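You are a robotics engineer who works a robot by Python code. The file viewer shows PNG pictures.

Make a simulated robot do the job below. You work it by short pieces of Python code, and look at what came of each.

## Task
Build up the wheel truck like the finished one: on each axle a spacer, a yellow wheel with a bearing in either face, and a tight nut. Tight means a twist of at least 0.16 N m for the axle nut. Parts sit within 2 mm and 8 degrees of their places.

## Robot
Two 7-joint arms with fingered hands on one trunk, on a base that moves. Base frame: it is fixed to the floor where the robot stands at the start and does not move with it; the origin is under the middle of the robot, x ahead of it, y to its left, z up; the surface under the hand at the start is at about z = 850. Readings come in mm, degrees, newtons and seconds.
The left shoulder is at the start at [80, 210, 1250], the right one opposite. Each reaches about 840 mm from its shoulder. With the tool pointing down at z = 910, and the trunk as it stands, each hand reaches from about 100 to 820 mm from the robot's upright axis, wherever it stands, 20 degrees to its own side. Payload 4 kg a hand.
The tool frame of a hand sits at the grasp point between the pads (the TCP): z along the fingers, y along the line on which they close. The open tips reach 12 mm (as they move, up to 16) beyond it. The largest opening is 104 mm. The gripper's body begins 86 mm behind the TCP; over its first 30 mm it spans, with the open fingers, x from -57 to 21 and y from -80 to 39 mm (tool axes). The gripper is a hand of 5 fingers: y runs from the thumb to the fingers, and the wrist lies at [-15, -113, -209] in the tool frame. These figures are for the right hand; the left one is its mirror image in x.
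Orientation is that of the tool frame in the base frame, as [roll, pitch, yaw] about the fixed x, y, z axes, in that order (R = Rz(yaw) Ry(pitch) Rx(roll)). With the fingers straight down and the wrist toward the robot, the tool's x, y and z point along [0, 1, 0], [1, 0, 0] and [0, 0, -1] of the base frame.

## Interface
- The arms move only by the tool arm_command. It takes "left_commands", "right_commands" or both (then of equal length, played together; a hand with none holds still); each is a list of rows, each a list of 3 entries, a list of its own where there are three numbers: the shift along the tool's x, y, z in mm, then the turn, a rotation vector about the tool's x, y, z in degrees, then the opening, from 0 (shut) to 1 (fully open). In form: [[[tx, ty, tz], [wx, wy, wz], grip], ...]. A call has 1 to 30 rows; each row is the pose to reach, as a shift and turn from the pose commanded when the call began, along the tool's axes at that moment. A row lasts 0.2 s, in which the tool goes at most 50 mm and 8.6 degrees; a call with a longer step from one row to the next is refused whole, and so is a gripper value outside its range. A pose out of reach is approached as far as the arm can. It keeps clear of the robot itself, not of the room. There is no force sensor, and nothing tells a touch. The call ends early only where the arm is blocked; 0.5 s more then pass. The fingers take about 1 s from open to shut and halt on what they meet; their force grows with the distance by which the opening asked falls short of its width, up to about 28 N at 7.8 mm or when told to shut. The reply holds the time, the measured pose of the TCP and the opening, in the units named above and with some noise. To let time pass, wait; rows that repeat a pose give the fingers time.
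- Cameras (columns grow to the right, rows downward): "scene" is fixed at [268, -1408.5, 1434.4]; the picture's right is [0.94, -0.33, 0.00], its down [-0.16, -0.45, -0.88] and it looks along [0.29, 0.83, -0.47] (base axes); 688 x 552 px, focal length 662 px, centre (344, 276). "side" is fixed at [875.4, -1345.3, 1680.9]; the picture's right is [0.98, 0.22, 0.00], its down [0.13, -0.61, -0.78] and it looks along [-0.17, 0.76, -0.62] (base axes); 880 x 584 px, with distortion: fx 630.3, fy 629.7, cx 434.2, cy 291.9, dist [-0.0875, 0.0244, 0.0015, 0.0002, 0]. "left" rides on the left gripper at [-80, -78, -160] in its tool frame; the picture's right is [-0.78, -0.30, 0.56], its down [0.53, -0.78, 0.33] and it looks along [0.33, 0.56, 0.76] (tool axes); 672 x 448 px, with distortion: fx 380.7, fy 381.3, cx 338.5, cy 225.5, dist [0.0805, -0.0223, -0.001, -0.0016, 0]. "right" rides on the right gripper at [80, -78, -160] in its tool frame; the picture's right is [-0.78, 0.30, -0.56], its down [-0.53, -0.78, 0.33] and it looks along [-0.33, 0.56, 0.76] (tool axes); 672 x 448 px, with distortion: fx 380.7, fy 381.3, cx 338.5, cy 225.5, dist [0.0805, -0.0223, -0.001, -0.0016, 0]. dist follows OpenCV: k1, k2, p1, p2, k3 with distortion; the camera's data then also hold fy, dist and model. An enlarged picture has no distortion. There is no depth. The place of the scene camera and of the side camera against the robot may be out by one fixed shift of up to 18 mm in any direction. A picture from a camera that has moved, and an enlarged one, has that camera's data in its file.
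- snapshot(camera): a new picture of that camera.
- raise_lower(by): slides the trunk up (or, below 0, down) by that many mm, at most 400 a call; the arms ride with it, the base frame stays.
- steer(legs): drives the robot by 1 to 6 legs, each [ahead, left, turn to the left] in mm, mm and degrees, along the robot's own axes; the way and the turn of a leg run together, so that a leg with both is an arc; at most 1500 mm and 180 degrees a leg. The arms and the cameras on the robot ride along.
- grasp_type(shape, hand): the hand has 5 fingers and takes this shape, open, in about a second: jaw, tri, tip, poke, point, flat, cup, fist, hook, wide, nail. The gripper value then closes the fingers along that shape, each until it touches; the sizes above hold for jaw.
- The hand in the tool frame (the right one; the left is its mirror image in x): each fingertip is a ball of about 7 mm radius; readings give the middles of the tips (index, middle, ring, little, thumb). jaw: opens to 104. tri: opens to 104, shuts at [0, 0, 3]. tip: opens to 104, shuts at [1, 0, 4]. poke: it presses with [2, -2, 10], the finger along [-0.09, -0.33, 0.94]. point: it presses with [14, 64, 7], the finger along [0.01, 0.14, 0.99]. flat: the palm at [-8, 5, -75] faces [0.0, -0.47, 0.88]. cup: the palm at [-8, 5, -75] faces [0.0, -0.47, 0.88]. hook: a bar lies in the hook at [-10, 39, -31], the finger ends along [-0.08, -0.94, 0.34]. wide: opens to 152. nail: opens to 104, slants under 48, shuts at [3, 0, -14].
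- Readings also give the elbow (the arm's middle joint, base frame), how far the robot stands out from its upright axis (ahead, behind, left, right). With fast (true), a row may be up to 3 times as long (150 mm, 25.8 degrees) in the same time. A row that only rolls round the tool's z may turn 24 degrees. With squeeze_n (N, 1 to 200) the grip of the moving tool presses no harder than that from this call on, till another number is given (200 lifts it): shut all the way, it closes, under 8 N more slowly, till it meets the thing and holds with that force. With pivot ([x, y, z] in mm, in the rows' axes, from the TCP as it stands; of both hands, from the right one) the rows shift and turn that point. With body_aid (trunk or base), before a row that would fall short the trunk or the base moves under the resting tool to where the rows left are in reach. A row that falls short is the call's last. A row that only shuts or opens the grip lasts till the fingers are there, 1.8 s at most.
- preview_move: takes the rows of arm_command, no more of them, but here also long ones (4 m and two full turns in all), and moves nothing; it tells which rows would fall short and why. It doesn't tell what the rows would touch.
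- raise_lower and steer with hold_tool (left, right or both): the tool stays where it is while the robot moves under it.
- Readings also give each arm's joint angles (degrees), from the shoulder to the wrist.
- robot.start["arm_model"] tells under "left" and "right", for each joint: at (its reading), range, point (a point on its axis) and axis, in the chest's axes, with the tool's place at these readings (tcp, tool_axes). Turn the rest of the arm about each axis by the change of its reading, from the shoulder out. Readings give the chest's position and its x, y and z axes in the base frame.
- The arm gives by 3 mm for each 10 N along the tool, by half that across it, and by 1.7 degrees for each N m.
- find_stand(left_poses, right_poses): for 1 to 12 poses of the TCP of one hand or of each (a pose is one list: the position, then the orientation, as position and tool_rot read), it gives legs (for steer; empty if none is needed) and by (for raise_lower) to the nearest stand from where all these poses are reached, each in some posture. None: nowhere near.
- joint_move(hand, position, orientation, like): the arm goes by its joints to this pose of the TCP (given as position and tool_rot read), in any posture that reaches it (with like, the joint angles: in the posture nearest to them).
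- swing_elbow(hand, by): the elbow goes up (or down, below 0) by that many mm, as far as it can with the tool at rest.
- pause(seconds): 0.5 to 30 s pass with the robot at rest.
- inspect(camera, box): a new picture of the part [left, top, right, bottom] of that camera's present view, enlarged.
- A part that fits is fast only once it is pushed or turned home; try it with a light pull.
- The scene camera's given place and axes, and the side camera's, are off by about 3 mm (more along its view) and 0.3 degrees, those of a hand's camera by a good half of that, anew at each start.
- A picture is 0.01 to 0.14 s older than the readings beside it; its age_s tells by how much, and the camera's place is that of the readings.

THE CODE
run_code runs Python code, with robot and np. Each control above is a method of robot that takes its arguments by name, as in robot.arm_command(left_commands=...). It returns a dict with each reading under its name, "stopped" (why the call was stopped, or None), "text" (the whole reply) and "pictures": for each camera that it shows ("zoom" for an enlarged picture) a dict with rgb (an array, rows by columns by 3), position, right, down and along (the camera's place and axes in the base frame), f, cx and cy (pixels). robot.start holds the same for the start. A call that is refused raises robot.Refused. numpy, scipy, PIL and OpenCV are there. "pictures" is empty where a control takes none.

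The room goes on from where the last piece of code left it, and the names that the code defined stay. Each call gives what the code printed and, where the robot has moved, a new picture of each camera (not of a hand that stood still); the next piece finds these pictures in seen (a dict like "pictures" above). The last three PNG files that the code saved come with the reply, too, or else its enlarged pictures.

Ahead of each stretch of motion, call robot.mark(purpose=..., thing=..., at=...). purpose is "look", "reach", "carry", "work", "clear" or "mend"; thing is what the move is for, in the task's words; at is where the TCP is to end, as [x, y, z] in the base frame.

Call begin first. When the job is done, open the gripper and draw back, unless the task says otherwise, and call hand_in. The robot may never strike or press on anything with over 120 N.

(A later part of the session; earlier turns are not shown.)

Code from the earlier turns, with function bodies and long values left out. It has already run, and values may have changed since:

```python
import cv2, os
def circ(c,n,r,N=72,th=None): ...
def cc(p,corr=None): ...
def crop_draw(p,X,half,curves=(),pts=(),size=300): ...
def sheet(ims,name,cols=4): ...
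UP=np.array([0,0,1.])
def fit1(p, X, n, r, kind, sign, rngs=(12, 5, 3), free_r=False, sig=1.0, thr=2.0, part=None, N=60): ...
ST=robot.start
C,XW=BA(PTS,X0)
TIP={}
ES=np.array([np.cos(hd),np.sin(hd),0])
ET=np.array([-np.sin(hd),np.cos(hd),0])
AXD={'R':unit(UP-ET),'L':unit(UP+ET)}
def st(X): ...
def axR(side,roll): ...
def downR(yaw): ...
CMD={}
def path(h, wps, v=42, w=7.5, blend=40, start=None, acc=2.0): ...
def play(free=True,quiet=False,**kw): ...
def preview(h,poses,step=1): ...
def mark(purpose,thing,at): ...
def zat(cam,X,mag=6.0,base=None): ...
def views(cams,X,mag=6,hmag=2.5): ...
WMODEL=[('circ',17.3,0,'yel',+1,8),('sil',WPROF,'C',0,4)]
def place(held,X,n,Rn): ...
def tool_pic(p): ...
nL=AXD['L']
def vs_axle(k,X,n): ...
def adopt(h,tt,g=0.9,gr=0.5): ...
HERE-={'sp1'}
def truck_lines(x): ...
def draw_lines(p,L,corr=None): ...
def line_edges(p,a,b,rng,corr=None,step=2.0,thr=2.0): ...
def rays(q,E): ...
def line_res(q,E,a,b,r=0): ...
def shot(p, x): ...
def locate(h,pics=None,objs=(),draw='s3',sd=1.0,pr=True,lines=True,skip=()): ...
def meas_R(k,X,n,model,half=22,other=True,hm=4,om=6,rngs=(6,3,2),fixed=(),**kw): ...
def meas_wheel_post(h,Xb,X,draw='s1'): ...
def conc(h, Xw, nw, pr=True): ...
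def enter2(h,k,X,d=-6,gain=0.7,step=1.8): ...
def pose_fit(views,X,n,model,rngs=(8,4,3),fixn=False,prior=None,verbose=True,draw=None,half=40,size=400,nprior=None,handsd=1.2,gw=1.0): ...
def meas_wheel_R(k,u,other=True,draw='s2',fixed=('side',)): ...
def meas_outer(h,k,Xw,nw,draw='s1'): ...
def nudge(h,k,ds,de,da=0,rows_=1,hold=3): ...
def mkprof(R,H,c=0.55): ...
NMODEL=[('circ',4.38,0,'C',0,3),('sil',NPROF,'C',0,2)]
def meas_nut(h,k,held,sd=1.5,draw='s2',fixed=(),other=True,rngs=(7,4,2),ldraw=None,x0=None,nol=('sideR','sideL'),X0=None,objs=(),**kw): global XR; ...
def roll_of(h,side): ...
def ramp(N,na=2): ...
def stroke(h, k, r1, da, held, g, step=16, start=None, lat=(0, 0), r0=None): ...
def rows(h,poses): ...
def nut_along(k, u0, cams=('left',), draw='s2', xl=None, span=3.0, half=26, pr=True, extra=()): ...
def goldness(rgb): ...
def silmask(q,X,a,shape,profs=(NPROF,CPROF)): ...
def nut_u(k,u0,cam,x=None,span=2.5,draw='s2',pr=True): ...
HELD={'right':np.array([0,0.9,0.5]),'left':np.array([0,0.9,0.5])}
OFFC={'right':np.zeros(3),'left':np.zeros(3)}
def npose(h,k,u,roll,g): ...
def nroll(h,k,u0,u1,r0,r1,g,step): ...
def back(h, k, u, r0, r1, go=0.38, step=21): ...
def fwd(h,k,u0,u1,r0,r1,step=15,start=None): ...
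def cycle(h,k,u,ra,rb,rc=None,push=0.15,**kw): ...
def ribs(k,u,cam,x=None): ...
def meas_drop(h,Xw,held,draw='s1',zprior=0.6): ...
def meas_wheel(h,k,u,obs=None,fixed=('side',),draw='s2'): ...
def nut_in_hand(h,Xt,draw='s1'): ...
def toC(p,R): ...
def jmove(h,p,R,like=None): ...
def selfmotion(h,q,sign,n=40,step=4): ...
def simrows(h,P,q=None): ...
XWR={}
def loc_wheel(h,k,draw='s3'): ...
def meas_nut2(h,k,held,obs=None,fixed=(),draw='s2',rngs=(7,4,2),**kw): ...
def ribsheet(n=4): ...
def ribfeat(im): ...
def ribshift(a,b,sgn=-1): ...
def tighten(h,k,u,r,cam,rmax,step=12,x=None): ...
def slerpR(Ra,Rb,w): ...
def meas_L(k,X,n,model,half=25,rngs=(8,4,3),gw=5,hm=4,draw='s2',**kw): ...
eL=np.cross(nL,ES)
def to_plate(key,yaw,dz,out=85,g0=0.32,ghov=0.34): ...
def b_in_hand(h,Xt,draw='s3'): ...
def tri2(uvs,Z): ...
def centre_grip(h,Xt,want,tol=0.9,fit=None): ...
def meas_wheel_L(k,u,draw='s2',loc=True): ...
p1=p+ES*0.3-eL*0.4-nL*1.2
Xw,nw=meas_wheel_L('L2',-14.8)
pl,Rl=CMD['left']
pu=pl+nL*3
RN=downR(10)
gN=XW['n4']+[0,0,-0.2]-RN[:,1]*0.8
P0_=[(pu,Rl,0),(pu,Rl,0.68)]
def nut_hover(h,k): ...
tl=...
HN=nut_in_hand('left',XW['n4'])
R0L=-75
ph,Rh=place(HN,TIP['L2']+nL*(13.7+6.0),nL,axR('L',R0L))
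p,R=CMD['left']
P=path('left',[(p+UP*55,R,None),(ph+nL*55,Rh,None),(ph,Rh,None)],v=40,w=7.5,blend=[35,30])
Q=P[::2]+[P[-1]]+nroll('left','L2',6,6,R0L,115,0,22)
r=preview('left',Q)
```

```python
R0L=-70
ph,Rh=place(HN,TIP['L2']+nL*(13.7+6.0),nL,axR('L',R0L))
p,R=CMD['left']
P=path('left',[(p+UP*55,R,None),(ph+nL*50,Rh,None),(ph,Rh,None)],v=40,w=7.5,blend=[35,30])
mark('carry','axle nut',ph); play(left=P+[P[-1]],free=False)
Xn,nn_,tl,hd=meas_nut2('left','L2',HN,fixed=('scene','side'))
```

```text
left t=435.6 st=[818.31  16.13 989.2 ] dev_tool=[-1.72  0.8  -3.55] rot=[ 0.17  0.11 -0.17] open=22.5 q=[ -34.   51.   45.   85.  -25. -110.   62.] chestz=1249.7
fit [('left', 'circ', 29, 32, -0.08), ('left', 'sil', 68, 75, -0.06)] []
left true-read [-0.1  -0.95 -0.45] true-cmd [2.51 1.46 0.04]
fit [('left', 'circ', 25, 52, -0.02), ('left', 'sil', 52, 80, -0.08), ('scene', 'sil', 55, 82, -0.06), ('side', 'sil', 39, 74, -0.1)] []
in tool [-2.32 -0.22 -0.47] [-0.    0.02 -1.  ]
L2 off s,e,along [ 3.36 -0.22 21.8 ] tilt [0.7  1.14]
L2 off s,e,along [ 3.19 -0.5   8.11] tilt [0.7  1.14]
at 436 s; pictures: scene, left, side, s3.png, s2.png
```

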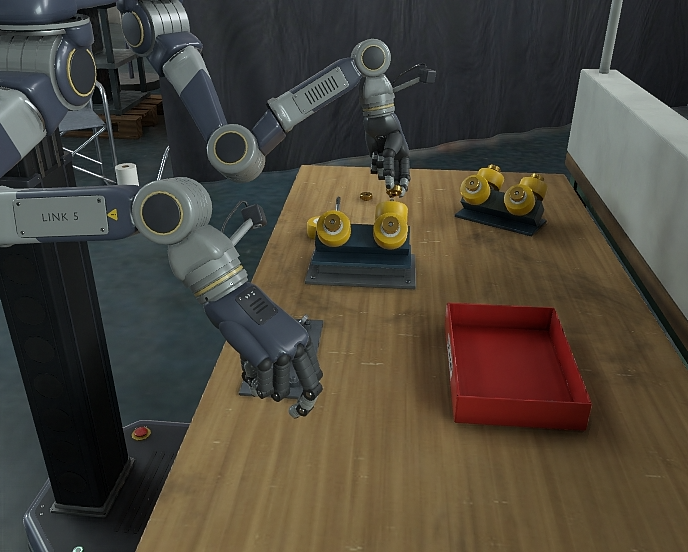

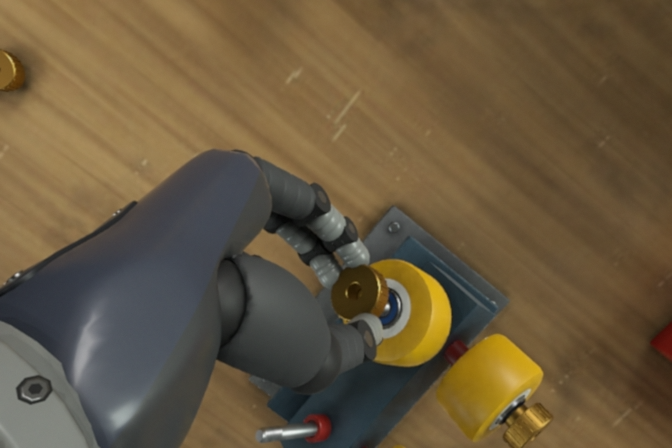

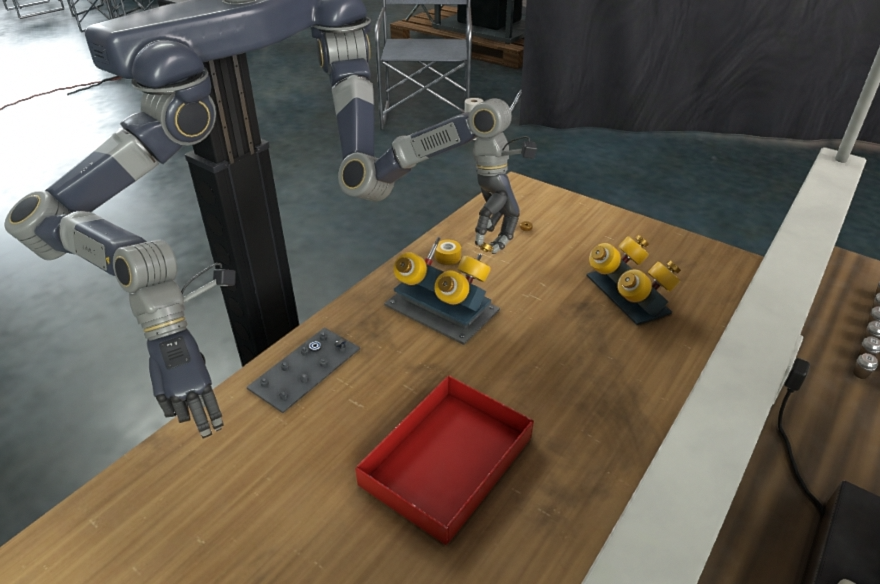

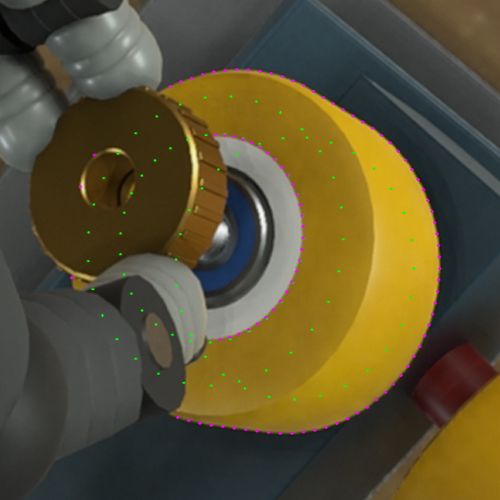

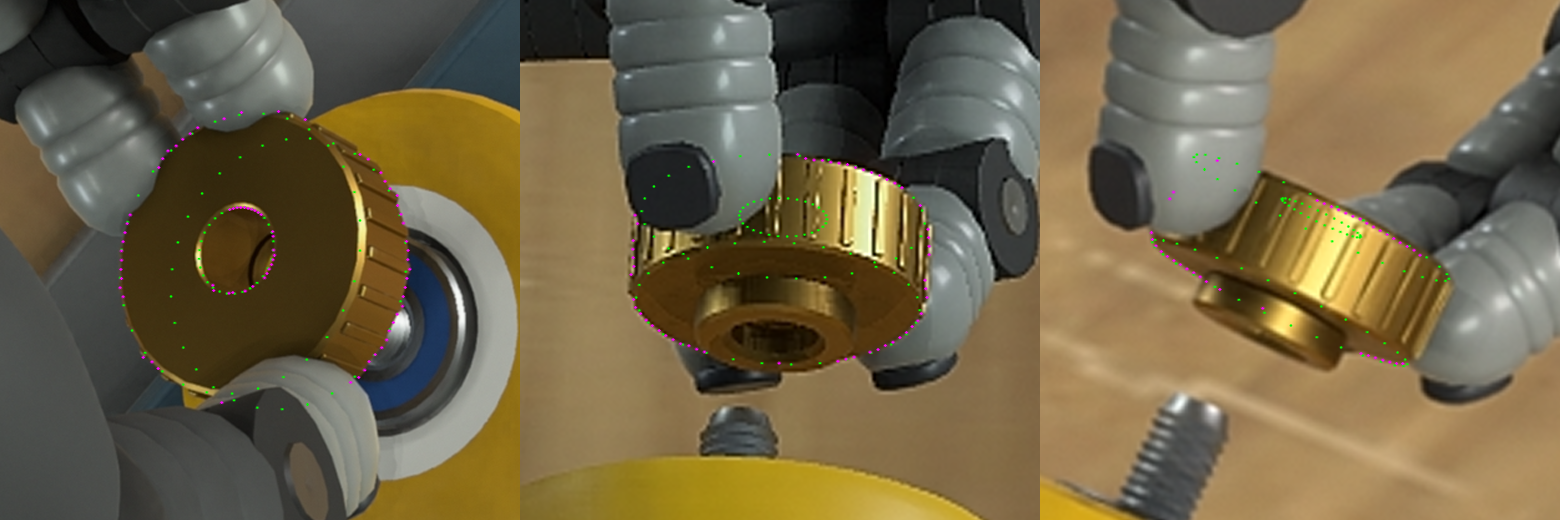

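```python
def meas_nut_L(k,u,draw='s2'):
    X=TIP[k]+nL*u; V=[zat('left',X,4)]+views(('scene','side'),X-nL*5)
    X,n=pose_fit(V,X,nL,NMODEL,rngs=(10,5,2.5),draw=draw,half=26,size=520,gw=6,handsd=2.0)
    p,R=CMD['left']; print('vs cmd',R.T@(X-p)); vs_axle(k,X,n); d=vs_axle(k,X-n*13.7,n); return X,n,d
nudge('left','L2',-2.9,0.4,-5.8,rows_=4,hold=1)
Xn,nn_,d=meas_nut_L('L2',16)
```

```text
left t=436.9 st=[811.98  12.18 984.8 ] dev_tool=[ 1.49 -0.44 -3.43] rot=[ 0.09  0.17 -0.1 ] open=22.5 q=[ -35.   49.   45.   86.  -24. -110.   62.] chestz=1249.6
fit [('left', 'circ', 34, 56, -0.05), ('left', 'sil', 63, 86, -0.07), ('scene', 'sil', 63, 83, -0.06), ('side', 'sil', 50, 79, -0.09)] [[1.62 1.58 0.1 ]]
vs cmd [-0.97  0.4  -0.82]
L2 off s,e,along [-3.11  0.2  15.3 ] tilt [0.92 1.47]
L2 off s,e,along [-3.33 -0.15  1.61] tilt [0.92 1.47]
at 437 s; pictures: scene, left, side, s2.png
```

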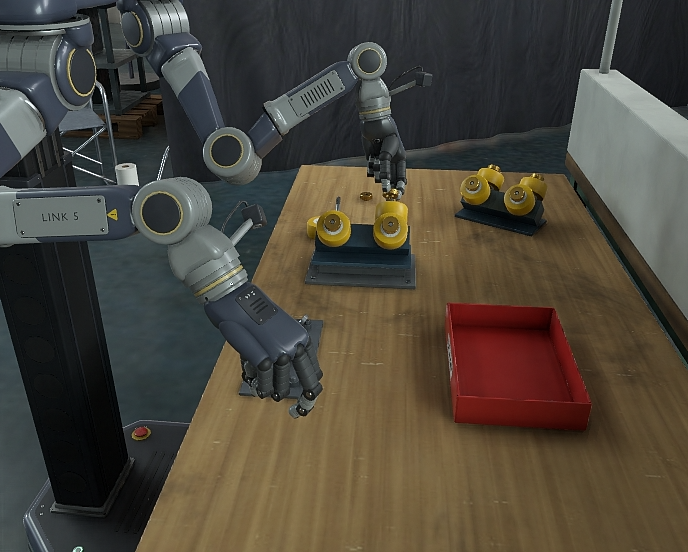

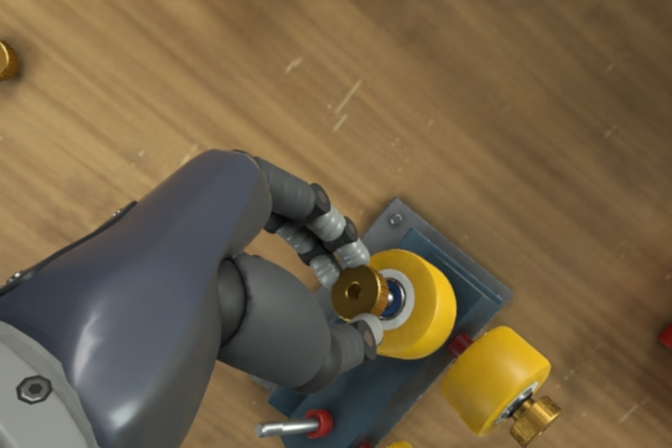

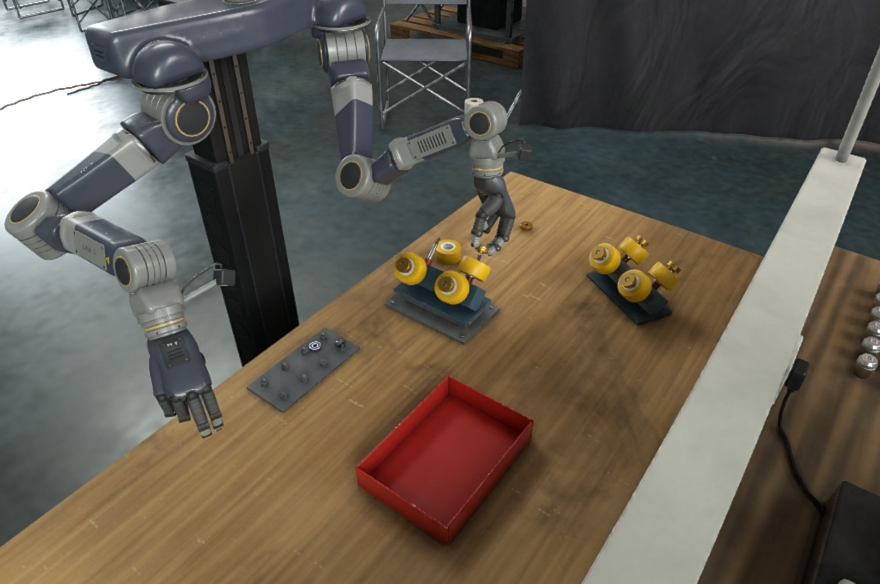

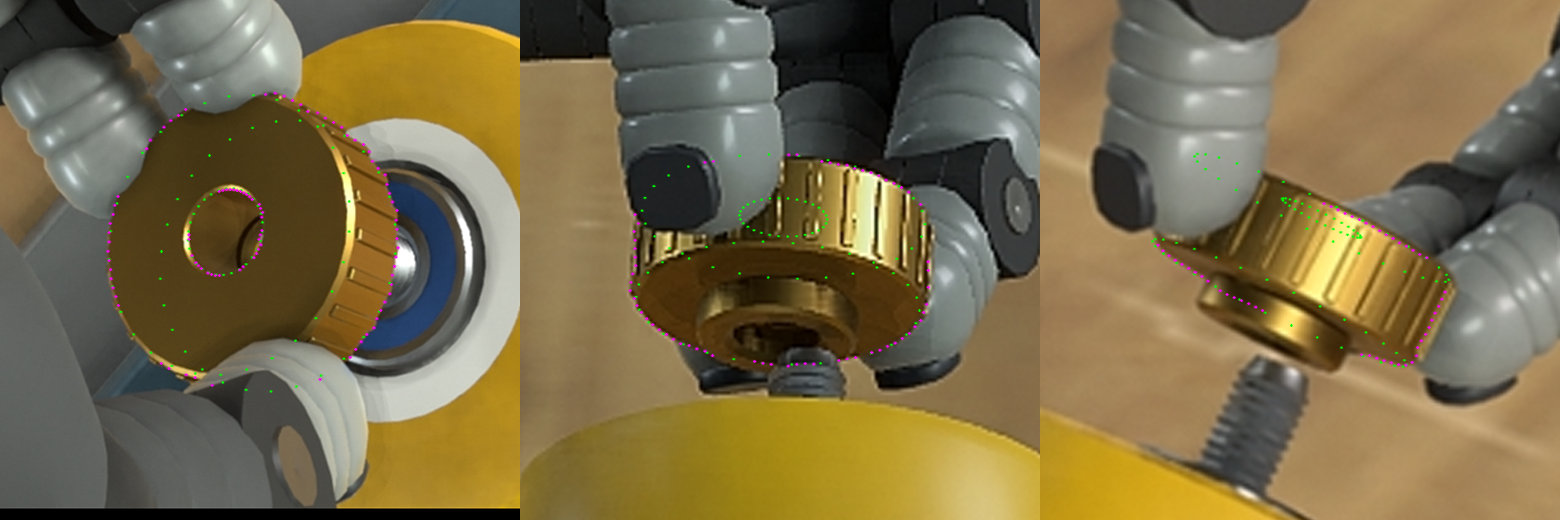

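```python
nudge('left','L2',3.0,0.15,0.2,rows_=2,hold=2)
Xn,nn_,d=meas_nut_L('L2',15.5); v=Xn-nn_*13.7-TIP['L2']; lat=np.linalg.norm(v-nL*d)
if lat<1.15:
    P=enter2('left','L2',Xn-nn_*13.7,d=-3.0,gain=0.7,step=1.5)
    mark('carry','axle nut',P[-1][0]-nL*4); play(left=P+[P[-1]],free=False)
    Xn,nn_,d=meas_nut_L('L2',10.7)
```

```text
left t=437.8 st=[816.36  10.97 983.6 ] dev_tool=[ 0.13 -0.11 -1.54] rot=[ 0.09  0.17 -0.1 ] open=22.5 q=[ -35.   50.   45.   85.  -24. -110.   62.] chestz=1249.6
fit [('left', 'circ', 34, 57, -0.05), ('left', 'sil', 59, 84, -0.08), ('scene', 'sil', 60, 83, -0.06), ('side', 'sil', 53, 82, -0.08)] [[0.84 1.3  0.44]]
vs cmd [-0.82  0.03 -0.05]
L2 off s,e,along [-0.38  0.06 14.73] tilt [1.08 1.47]
L2 off s,e,along [-0.64 -0.3   1.04] tilt [1.08 1.47]
left t=439.0 st=[816.22   8.6  980.7 ] dev_tool=[ 0.74 -0.15 -1.85] rot=[ 0.09  0.17 -0.1 ] open=22.5 q=[ -35.   49.   45.   85.  -24. -109.   63.] chestz=1249.7
fit [('left', 'circ', 43, 54, -0.06), ('left', 'sil', 62, 85, -0.07), ('scene', 'sil', 62, 81, -0.06), ('side', 'sil', 40, 78, -0.07)] [[0.85 0.7  0.51]]
vs cmd [-0.3  -0.01 -0.67]
L2 off s,e,along [-0.44  0.4  11.32] tilt [-0.06  1.39]
L2 off s,e,along [-0.43  0.07 -2.38] tilt [-0.06  1.39]
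at 439 s; pictures: scene, left, side, s2.png
```

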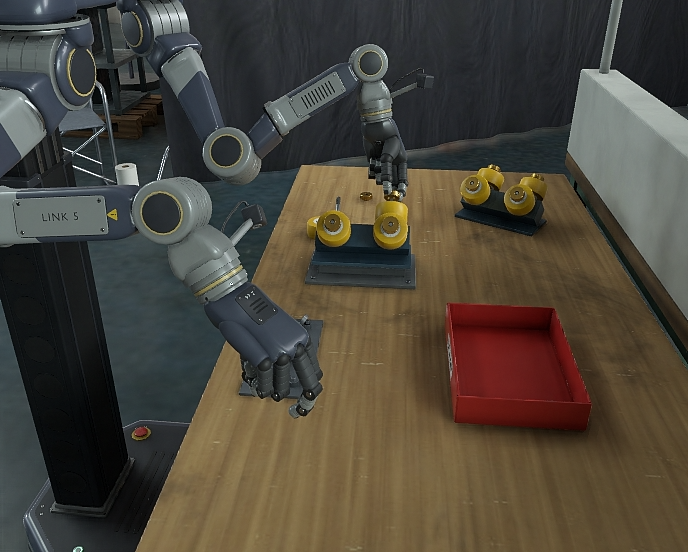

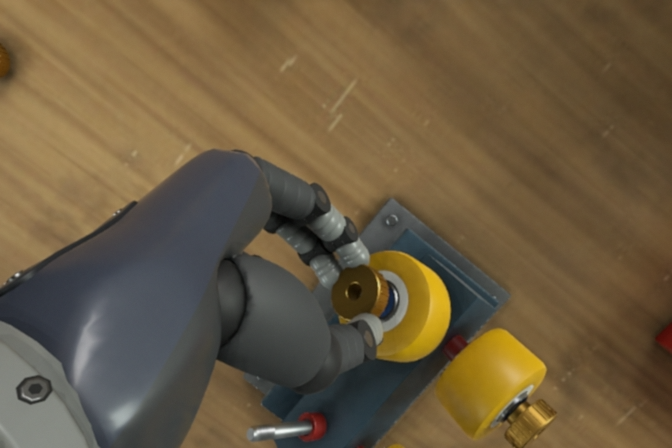

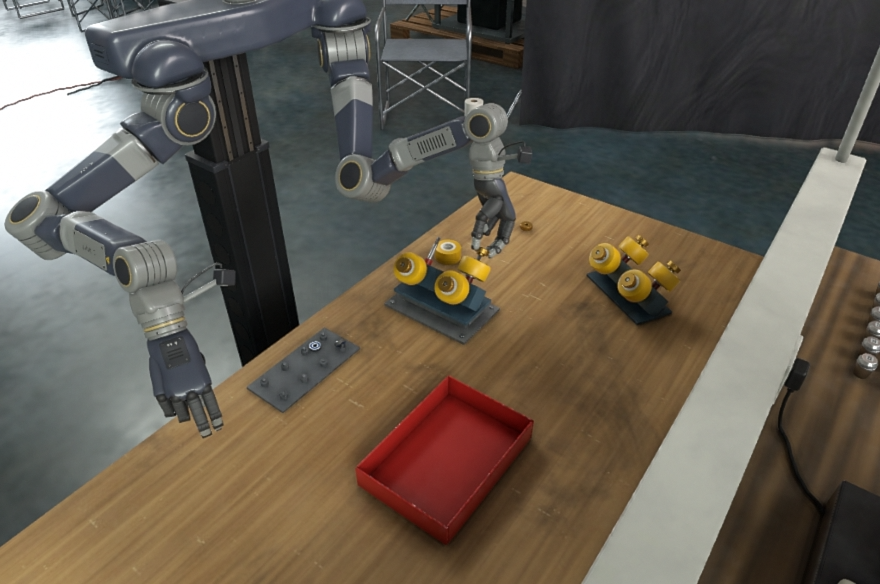

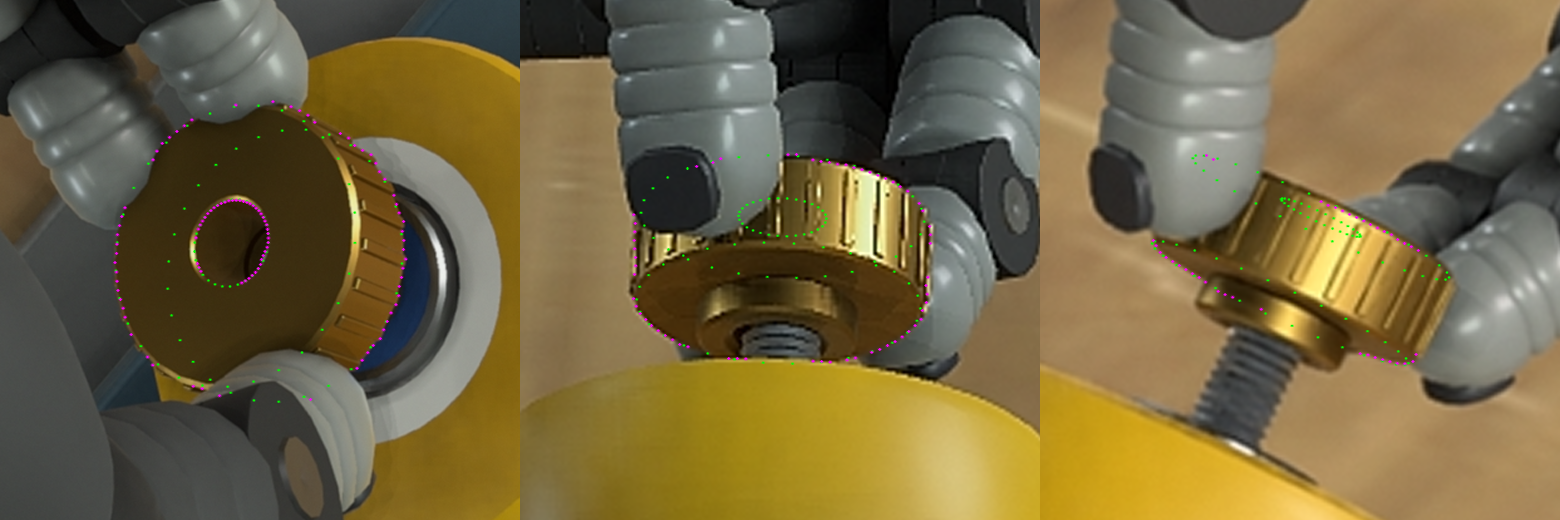

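```python
nudge('left','L2',0.35,-0.1,-5.2,rows_=3,hold=1)
Xn,nn_,d=meas_nut_L('L2',6.3,draw='s3')
if d<-6.3:
    hn=np.array([-0.9,0.2,-0.3]); C=CMD['left'][0]+CMD['left'][1]@hn; vs_axle('L2',C,nL)
    P=stroke('left','L2',90,-2.0,hn,0.0,step=14); r=preview('left',P)
    if 'every row' in r['text']:
        mark('work','axle nut',P[-1][0]); play(left=P,free=False); print(ST['left_fingertips'])
        u=nut_u('L2',5.8,'side')
```

```text
left t=439.9 st=[816.65   4.96 977.3 ] dev_tool=[ 0.63 -0.19 -2.07] rot=[ 0.07  0.03 -0.1 ] open=22.3 q=[ -36.   49.   45.   85.  -24. -108.   64.] chestz=1249.7
fit [('left', 'circ', 53, 58, -0.05), ('left', 'sil', 50, 80, -0.07), ('scene', 'sil', 34, 54, -0.08), ('side', 'sil', 43, 77, -0.05)] [[ 0.97  2.09 -0.05]]
vs cmd [-0.64 -0.99 -0.58]
L2 off s,e,along [-0.1  -0.74  6.02] tilt [0.13 0.6 ]
L2 off s,e,along [-0.13 -0.88 -7.68] tilt [0.13 0.6 ]
L2 off s,e,along [0.55 0.29 5.74] tilt [-0. -0.]
every row is in reach
left fingertips at the last pose, as now bent (base frame): [[733.0, -343.0, 985.0], [749.0, -349.0, 985.0], [790.0, -298.0, 1018.0], [804.0, -298.0, 1021.0], [752.0, -322.0, 960.0]]
left t=443.1 st=[818.02   4.59 976.5 ] dev_tool=[-1.09 -0.23 -3.25] rot=[-0.5   0.15  0.27] open=22.7 q=[  -3.   46.   35.   48.   57. -112.  -95.] chestz=1251.1
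[[-7.9, 18.1, 4.3], [8.2, 16.4, 3.5], [25.5, -3.9, -64.8], [37.2, -6.0, -70.5], [-0.6, -18.4, 3.2]]
L2 nut top along 5.6
at 443 s; pictures: scene, left, side, s3.png, s2.png
```

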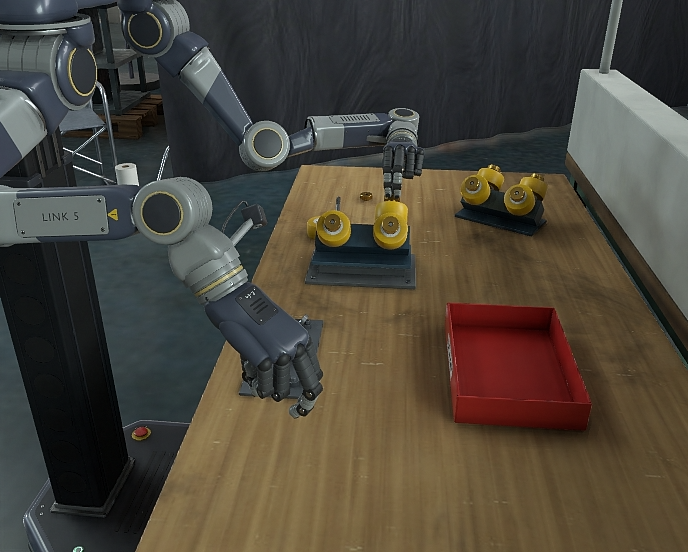

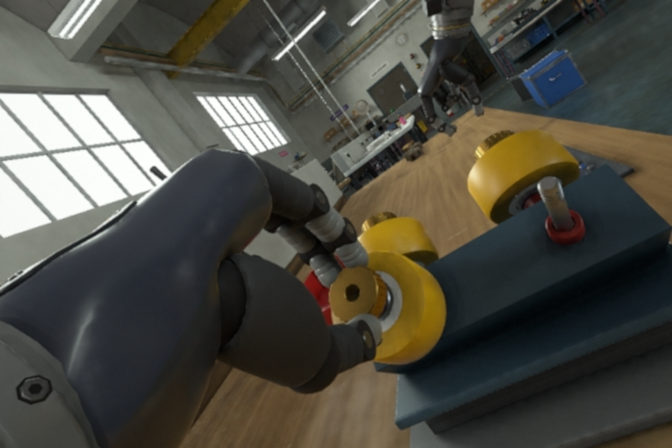

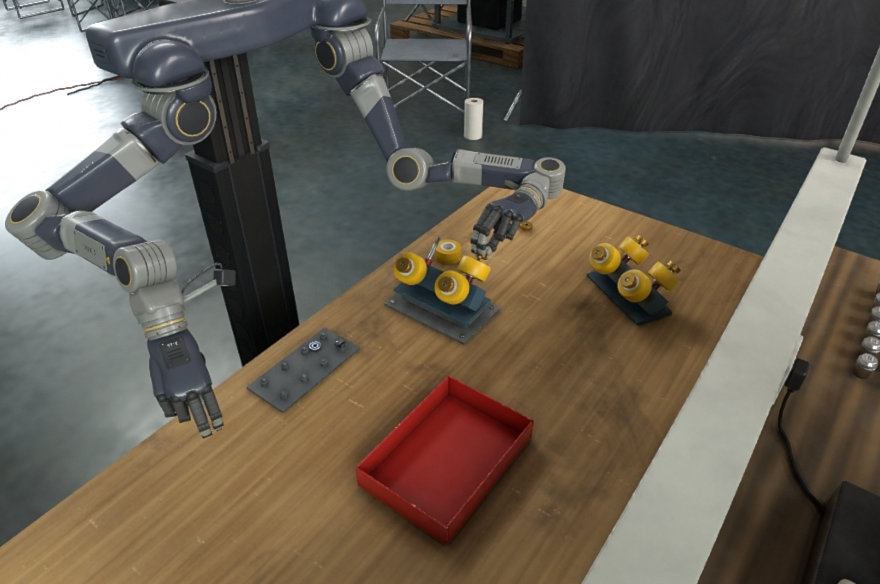

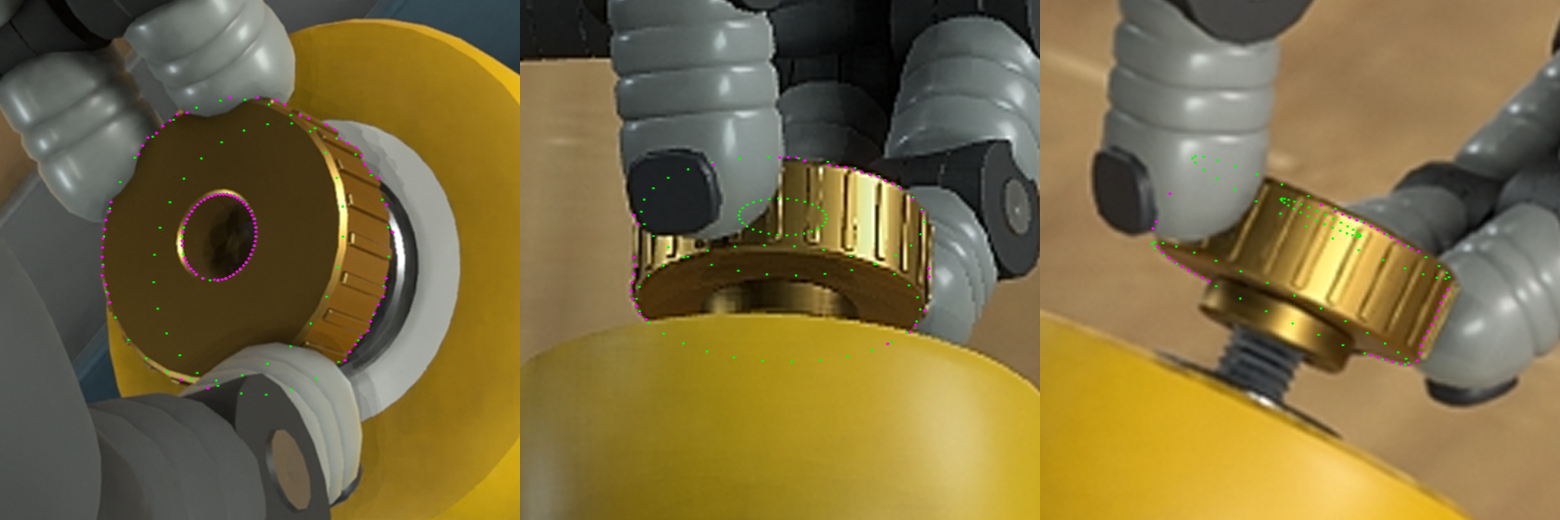

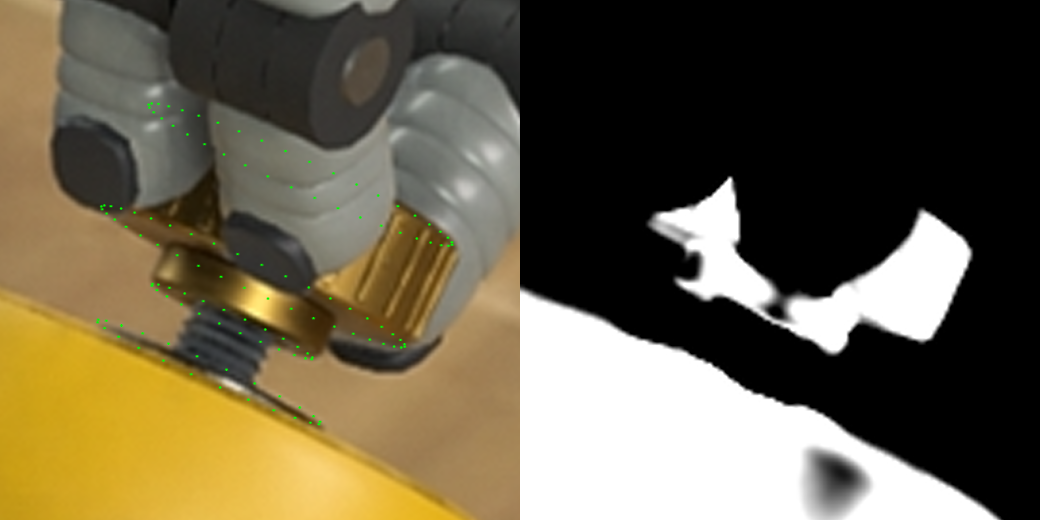

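```python
OFFC['left']=np.zeros(3); HELD['left']=np.array([0,0.6,0.0])
r=preview('left',back('left','L2',u,90,-95)+nroll('left','L2',u,u,-95,92,0,22))
ra=90; US=[u]
if 'every row' in r['text']:
    for i in range(6):
        u1=cycle('left','L2',u,ra,-95,92,push=0.05); ra=92
        um=nut_u('L2',u1,'side',span=1.5); US.append(round(um,2)); T=ST['left_fingertips']; print(T[0],T[1],T[4])
        if abs(um-u1)>0.4 or T[4][1]>-15: u=um; print('unexpected'); break
        u=0.4*um+0.6*u1
        if u<2.2: break
print(US,u)
```

```text
every row is in reach
left fingertips at the last pose, as now bent (base frame): [[733.0, -341.0, 986.0], [748.0, -347.0, 986.0], [790.0, -297.0, 1020.0], [803.0, -297.0, 1024.0], [752.0, -320.0, 961.0]]
left t=450.9 st=[818.13   5.08 976.6 ] dev_tool=[ 0.44 -0.43 -2.2 ] rot=[-0.41  0.51  0.32] open=21.1 q=[  -4.   48.   40.   48.   53. -114.  -98.] chestz=1250.5
L2 nut top along 4.65
[-8.7, 17.7, 3.8] [9.9, 16.3, 4.5] [1.6, -18.8, 1.6]
left t=458.7 st=[819.56   3.86 977.2 ] dev_tool=[ 1.92  0.79 -2.51] rot=[-0.    0.65  0.04] open=21.8 q=[  -6.   48.   44.   48.   49. -114.  -98.] chestz=1251.7
L2 nut top along 4.23
[-9.1, 16.2, 4.0] [9.2, 15.7, 3.3] [0.0, -18.9, 2.5]
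left t=467.0 st=[817.88   4.42 976.2 ] dev_tool=[ 0.2  -0.25 -2.85] rot=[-0.01  0.44  0.25] open=23.6 q=[  -7.   49.   47.   48.   46. -116. -100.] chestz=1251.2
L2 nut top along 3.45
[-8.8, 18.2, 4.0] [8.2, 17.2, 3.0] [-0.1, -20.0, 2.7]
left t=474.8 st=[819.38   3.77 975.9 ] dev_tool=[ 1.74 -0.06 -2.84] rot=[-0.2   1.14  0.39] open=20.4 q=[  -7.   49.   47.   48.   47. -115. -100.] chestz=1251.8
L2 nut top along 2.76
[-8.1, 17.4, 4.6] [8.6, 15.9, 2.9] [0.3, -20.0, 3.2]
left t=482.8 st=[819.46   2.61 973.9 ] dev_tool=[ 1.75 -0.66 -1.31] rot=[-0.22  0.44  0.39] open=21.7 q=[  -7.   49.   48.   48.   46. -115. -100.] chestz=1250.3
L2 nut top along 1.97
[-8.1, 17.4, 4.6] [9.1, 16.1, 3.5] [-1.6, -18.7, 3.2]
[np.float64(5.599999999999992), np.float64(4.65), np.float64(4.23), np.float64(3.45), np.float64(2.76), np.float64(1.97)] 2.0934722222222093
at 483 s; pictures: scene, side, s2.png
```

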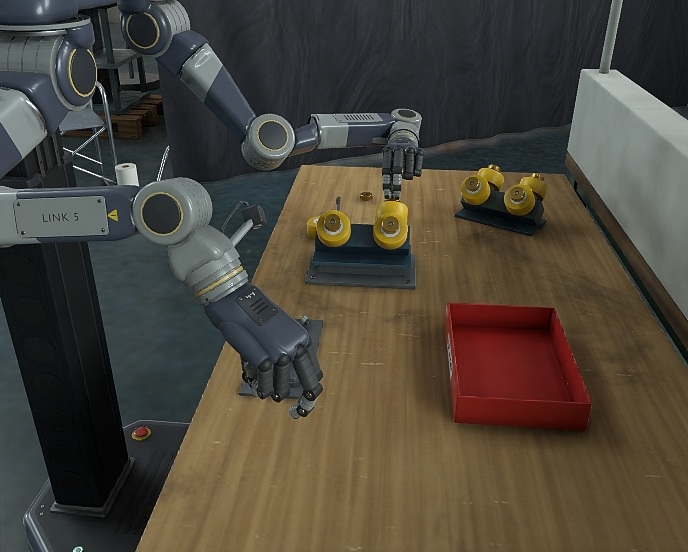

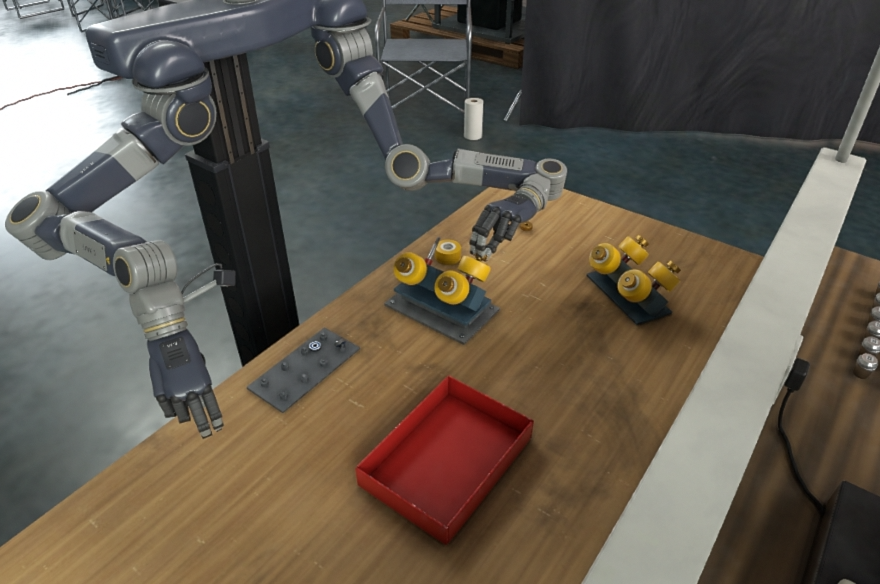

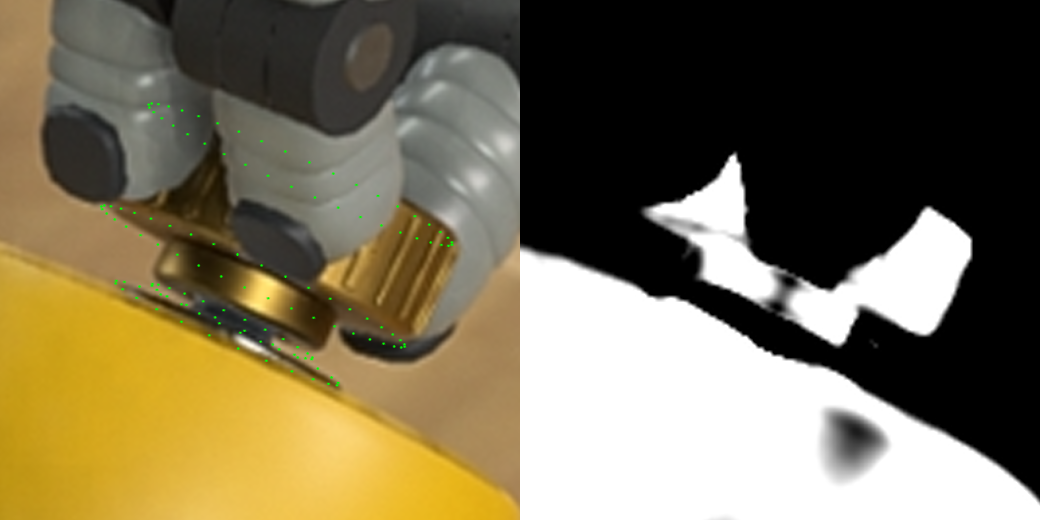

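```python
def nut_u2(k,u0,cam='side',span=1.8,draw='s2'):
    a=AXD[k[0]]; p=zat(cam,TIP[k]+a*(u0-6),6); q=cc(p); f=cv2.GaussianBlur(p['rgb'].astype(np.float32),(0,0),0.7); r,g,b=f[...,0],f[...,1],f[...,2]
    sat=(r-b)/(r+1); gr=g/(r+1)
    G=np.clip((sat-0.55)/0.1,0,1); B=np.clip((sat-0.3)/0.06,0,1)*np.clip((0.58-sat)/0.08,0,1)*np.clip((r-110)/30,0,1)*np.clip((0.85-gr)/0.04,0,1)
    W=cv2.dilate(silmask(q,TIP[k]+a*-14.8,a,G.shape,[WMODEL[1][1]]),np.ones((3,3))); us=np.arange(u0-span,u0+span,0.05)
    sc=[((G-B)*silmask(q,TIP[k]+a*u,a,G.shape)*(1-W)).sum() for u in us]; u=us[int(np.argmax(sc))]; X=TIP[k]+a*u; s=q['f']/((X-q['position'])@q['along'])
    g_=dict(p); g_['rgb']=(np.dstack([G,G*0,B])*255).astype(np.uint8)
    if draw: sheet([crop_draw(p,X-a*8,22*s,[circ(X,a,14.13,40),circ(X-a*9.5,a,14.13,40),circ(X-a*13.7,a,7.5,24)],[],520),crop_draw(g_,X-a*8,22*s,[],[],520)],draw,2)
    print(k,'nut top along',round(u,2)); return u
u=nut_u2('L2',2.5)
```

```text
L2 nut top along 2.9
at 483 s; pictures: s2.png
```

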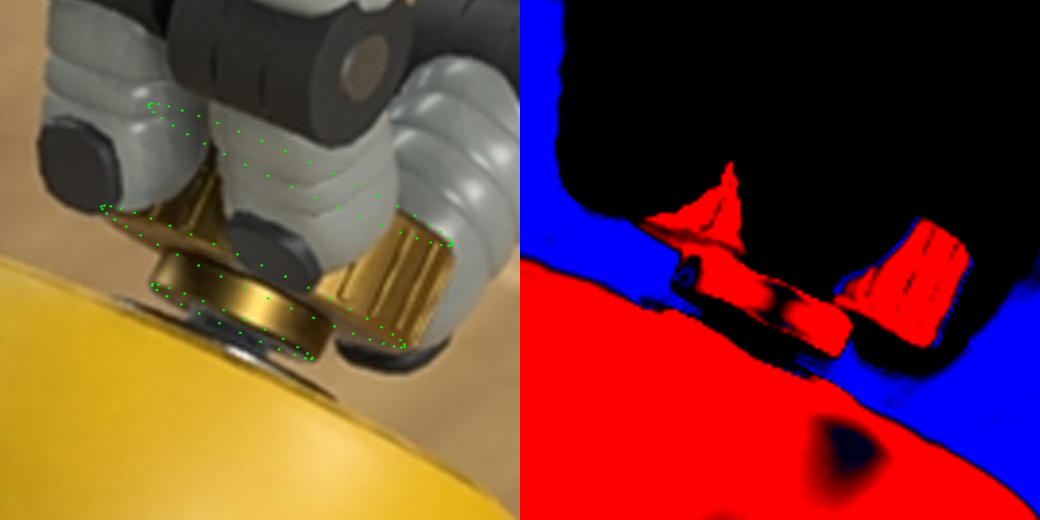

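```python
u=2.8
u1=cycle('left','L2',u,92,-95,92,push=0.05); um=nut_u2('L2',u1); u=0.5*(u1+um-0.1); T=ST['left_fingertips']; print(T[0],T[1],T[4])
rc=min(92,-95+(u-1.58)/1.25*360); print('end roll',rc)
B=back('left','L2',u,92,-95); mark('work','axle nut',B[-1][0]); play(left=B,free=False,quiet=True); um=nut_u2('L2',u,draw='s3')
u1=u-1.25*(rc+95)/360
F=fwd('left','L2',u,u1,-95,rc,step=15); play(left=F,free=False,squeeze_n=200); T=ST['left_fingertips']; print(T[0],T[1],T[4]); um=nut_u2('L2',u1); u=u1; roll=rc
```

```text
left t=490.7 st=[818.27   3.06 975.6 ] dev_tool=[ 0.6   0.27 -2.86] rot=[-0.12  0.16  0.39] open=21.6 q=[  -7.   49.   47.   47.   46. -116. -100.] chestz=1251.4
L2 nut top along 2.25
[-9.6, 16.1, 3.8] [9.1, 17.1, 3.1] [1.8, -19.6, 3.2]
end roll 69.35999999999999
L2 nut top along 2.35
left t=499.0 st=[819.7    1.84 973.  ] dev_tool=[ 2.35  0.13 -0.65] rot=[-0.4   0.78 -0.34] open=18.8 q=[ -16.   43.   56.   63.   46. -108.  -78.] chestz=1251.1
[-8.4, 17.6, 3.5] [8.0, 15.0, 4.7] [-1.6, -17.9, 1.8]
L2 nut top along 1.63
at 499 s; pictures: scene, left, side, s3.png, s2.png
```

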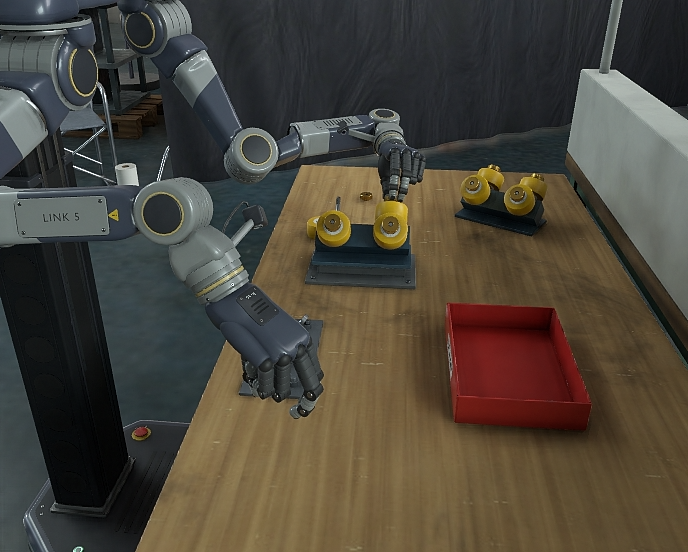

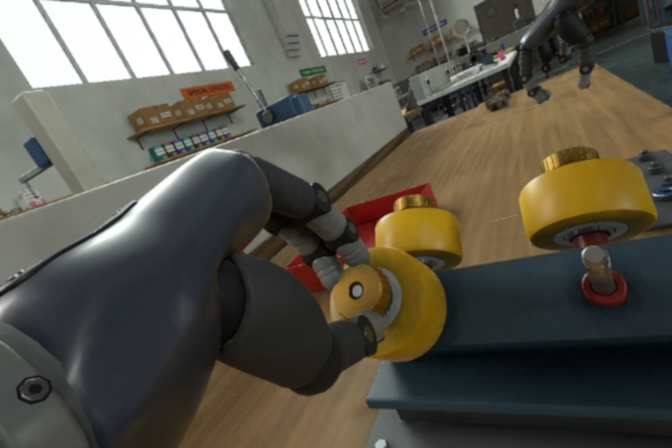

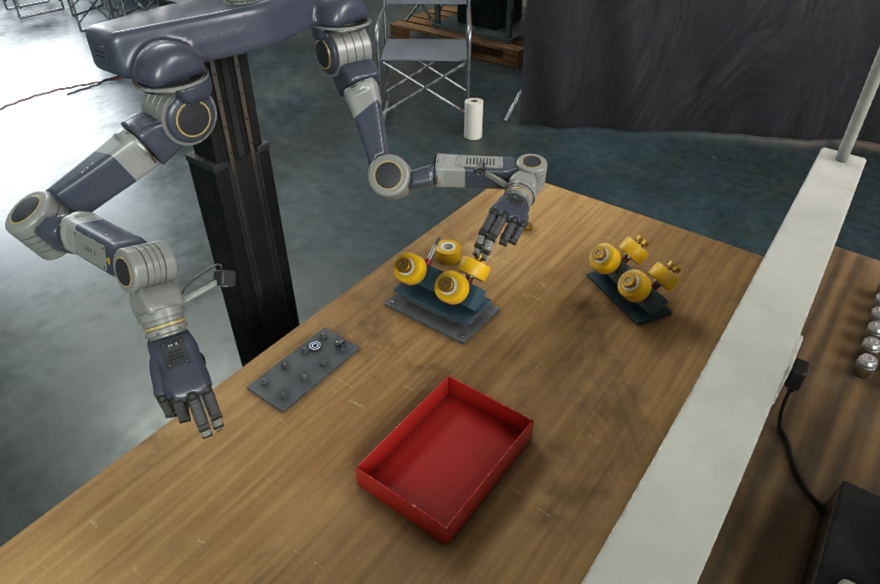

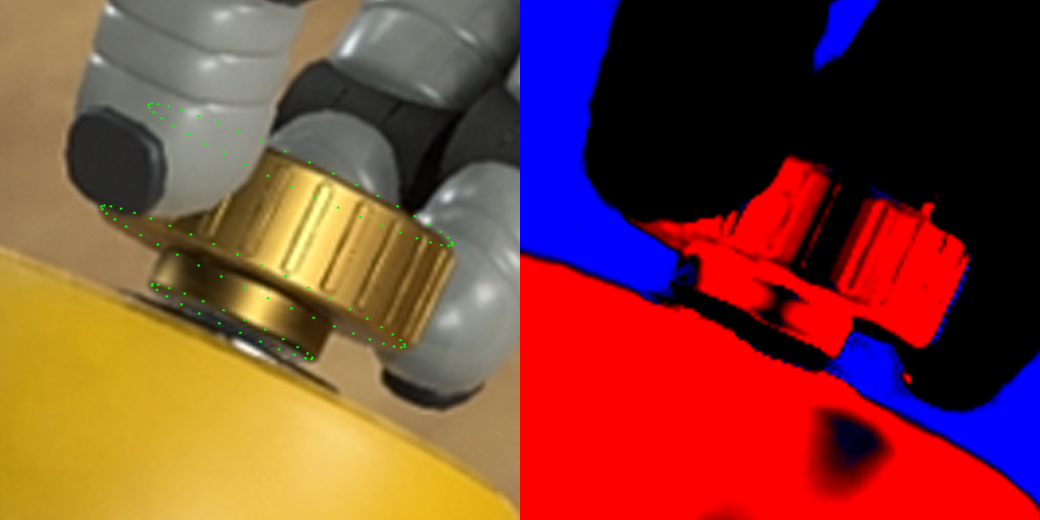

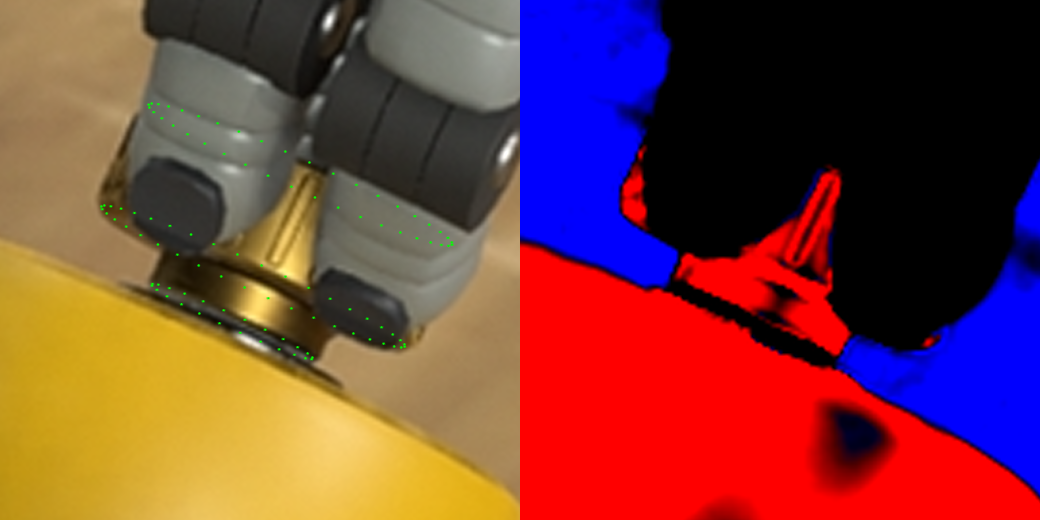

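```python
def ribfeat(im):
    L=np.log(im[...,0].astype(np.float32)+8); d=L-cv2.GaussianBlur(L,(0,0),6.0)
    f_=cv2.GaussianBlur(im.astype(np.float32),(0,0),2); sat=((f_[...,0]-f_[...,2])/(f_[...,0]+1))[20:70].mean(0)
    ok=cv2.erode((sat>0.4).astype(np.float32)[None],np.ones((1,21)))[0]
    f=np.sqrt(np.abs(d[12:76]).mean(0)); f=f-cv2.GaussianBlur((f*ok)[None],(0,0),30)[0]/(cv2.GaussianBlur(ok[None],(0,0),30)[0]+1e-3)
    return f*ok,ok
B=back('left','L2',u,roll,-75); mark('work','axle nut',B[-1][0]); play(left=B,free=False,quiet=True)
xr,tl=loc_wheel('left','L2'); um=nut_u2('L2',u,draw='s3'); print('nut in tool',tl[1].T@(TIP['L2']+nL*u-tl[0]))
F=fwd('left','L2',u,u-0.12,-75,-40,step=10); play(left=F+[F[-1]],free=False,squeeze_n=200); T=ST['left_fingertips']; print(T[0],T[1],T[4])
u=1.45; RIB=[ribs('L2',u,'side')[2]]
roll=tighten('left','L2',u,-40,'side',-28)
```

```text
fit [('left', 'circ', 36, 39, -0.09), ('left', 'sil', 81, 85, -0.06)] []
left true-read [-0.07 -0.44 -1.14] true-cmd [-1.25  0.84 -0.76]
L2 nut top along 1.33
nut in tool [-1.5  -0.17  0.06]
left t=505.3 st=[815.15   3.41 973.3 ] dev_tool=[ 3.29  0.12 -2.12] rot=[-0.28  0.04 -0.67] open=19.1 q=[-48.  48.  66.  95. -19. -93.  29.] chestz=1250.5
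[-8.5, 19.2, 4.3] [8.5, 14.4, 2.7] [-4.9, -18.0, 2.0]
roll -28 nut followed 7.5 0.86 tips [-7.3, 13.4, 2.5] [9.2, 12.1, 3.2] [8.4, 5.5, -7.5] dev [ 4.79  6.28 -2.18]
at 506 s; pictures: scene, left, side, s3.png, s1.png
```

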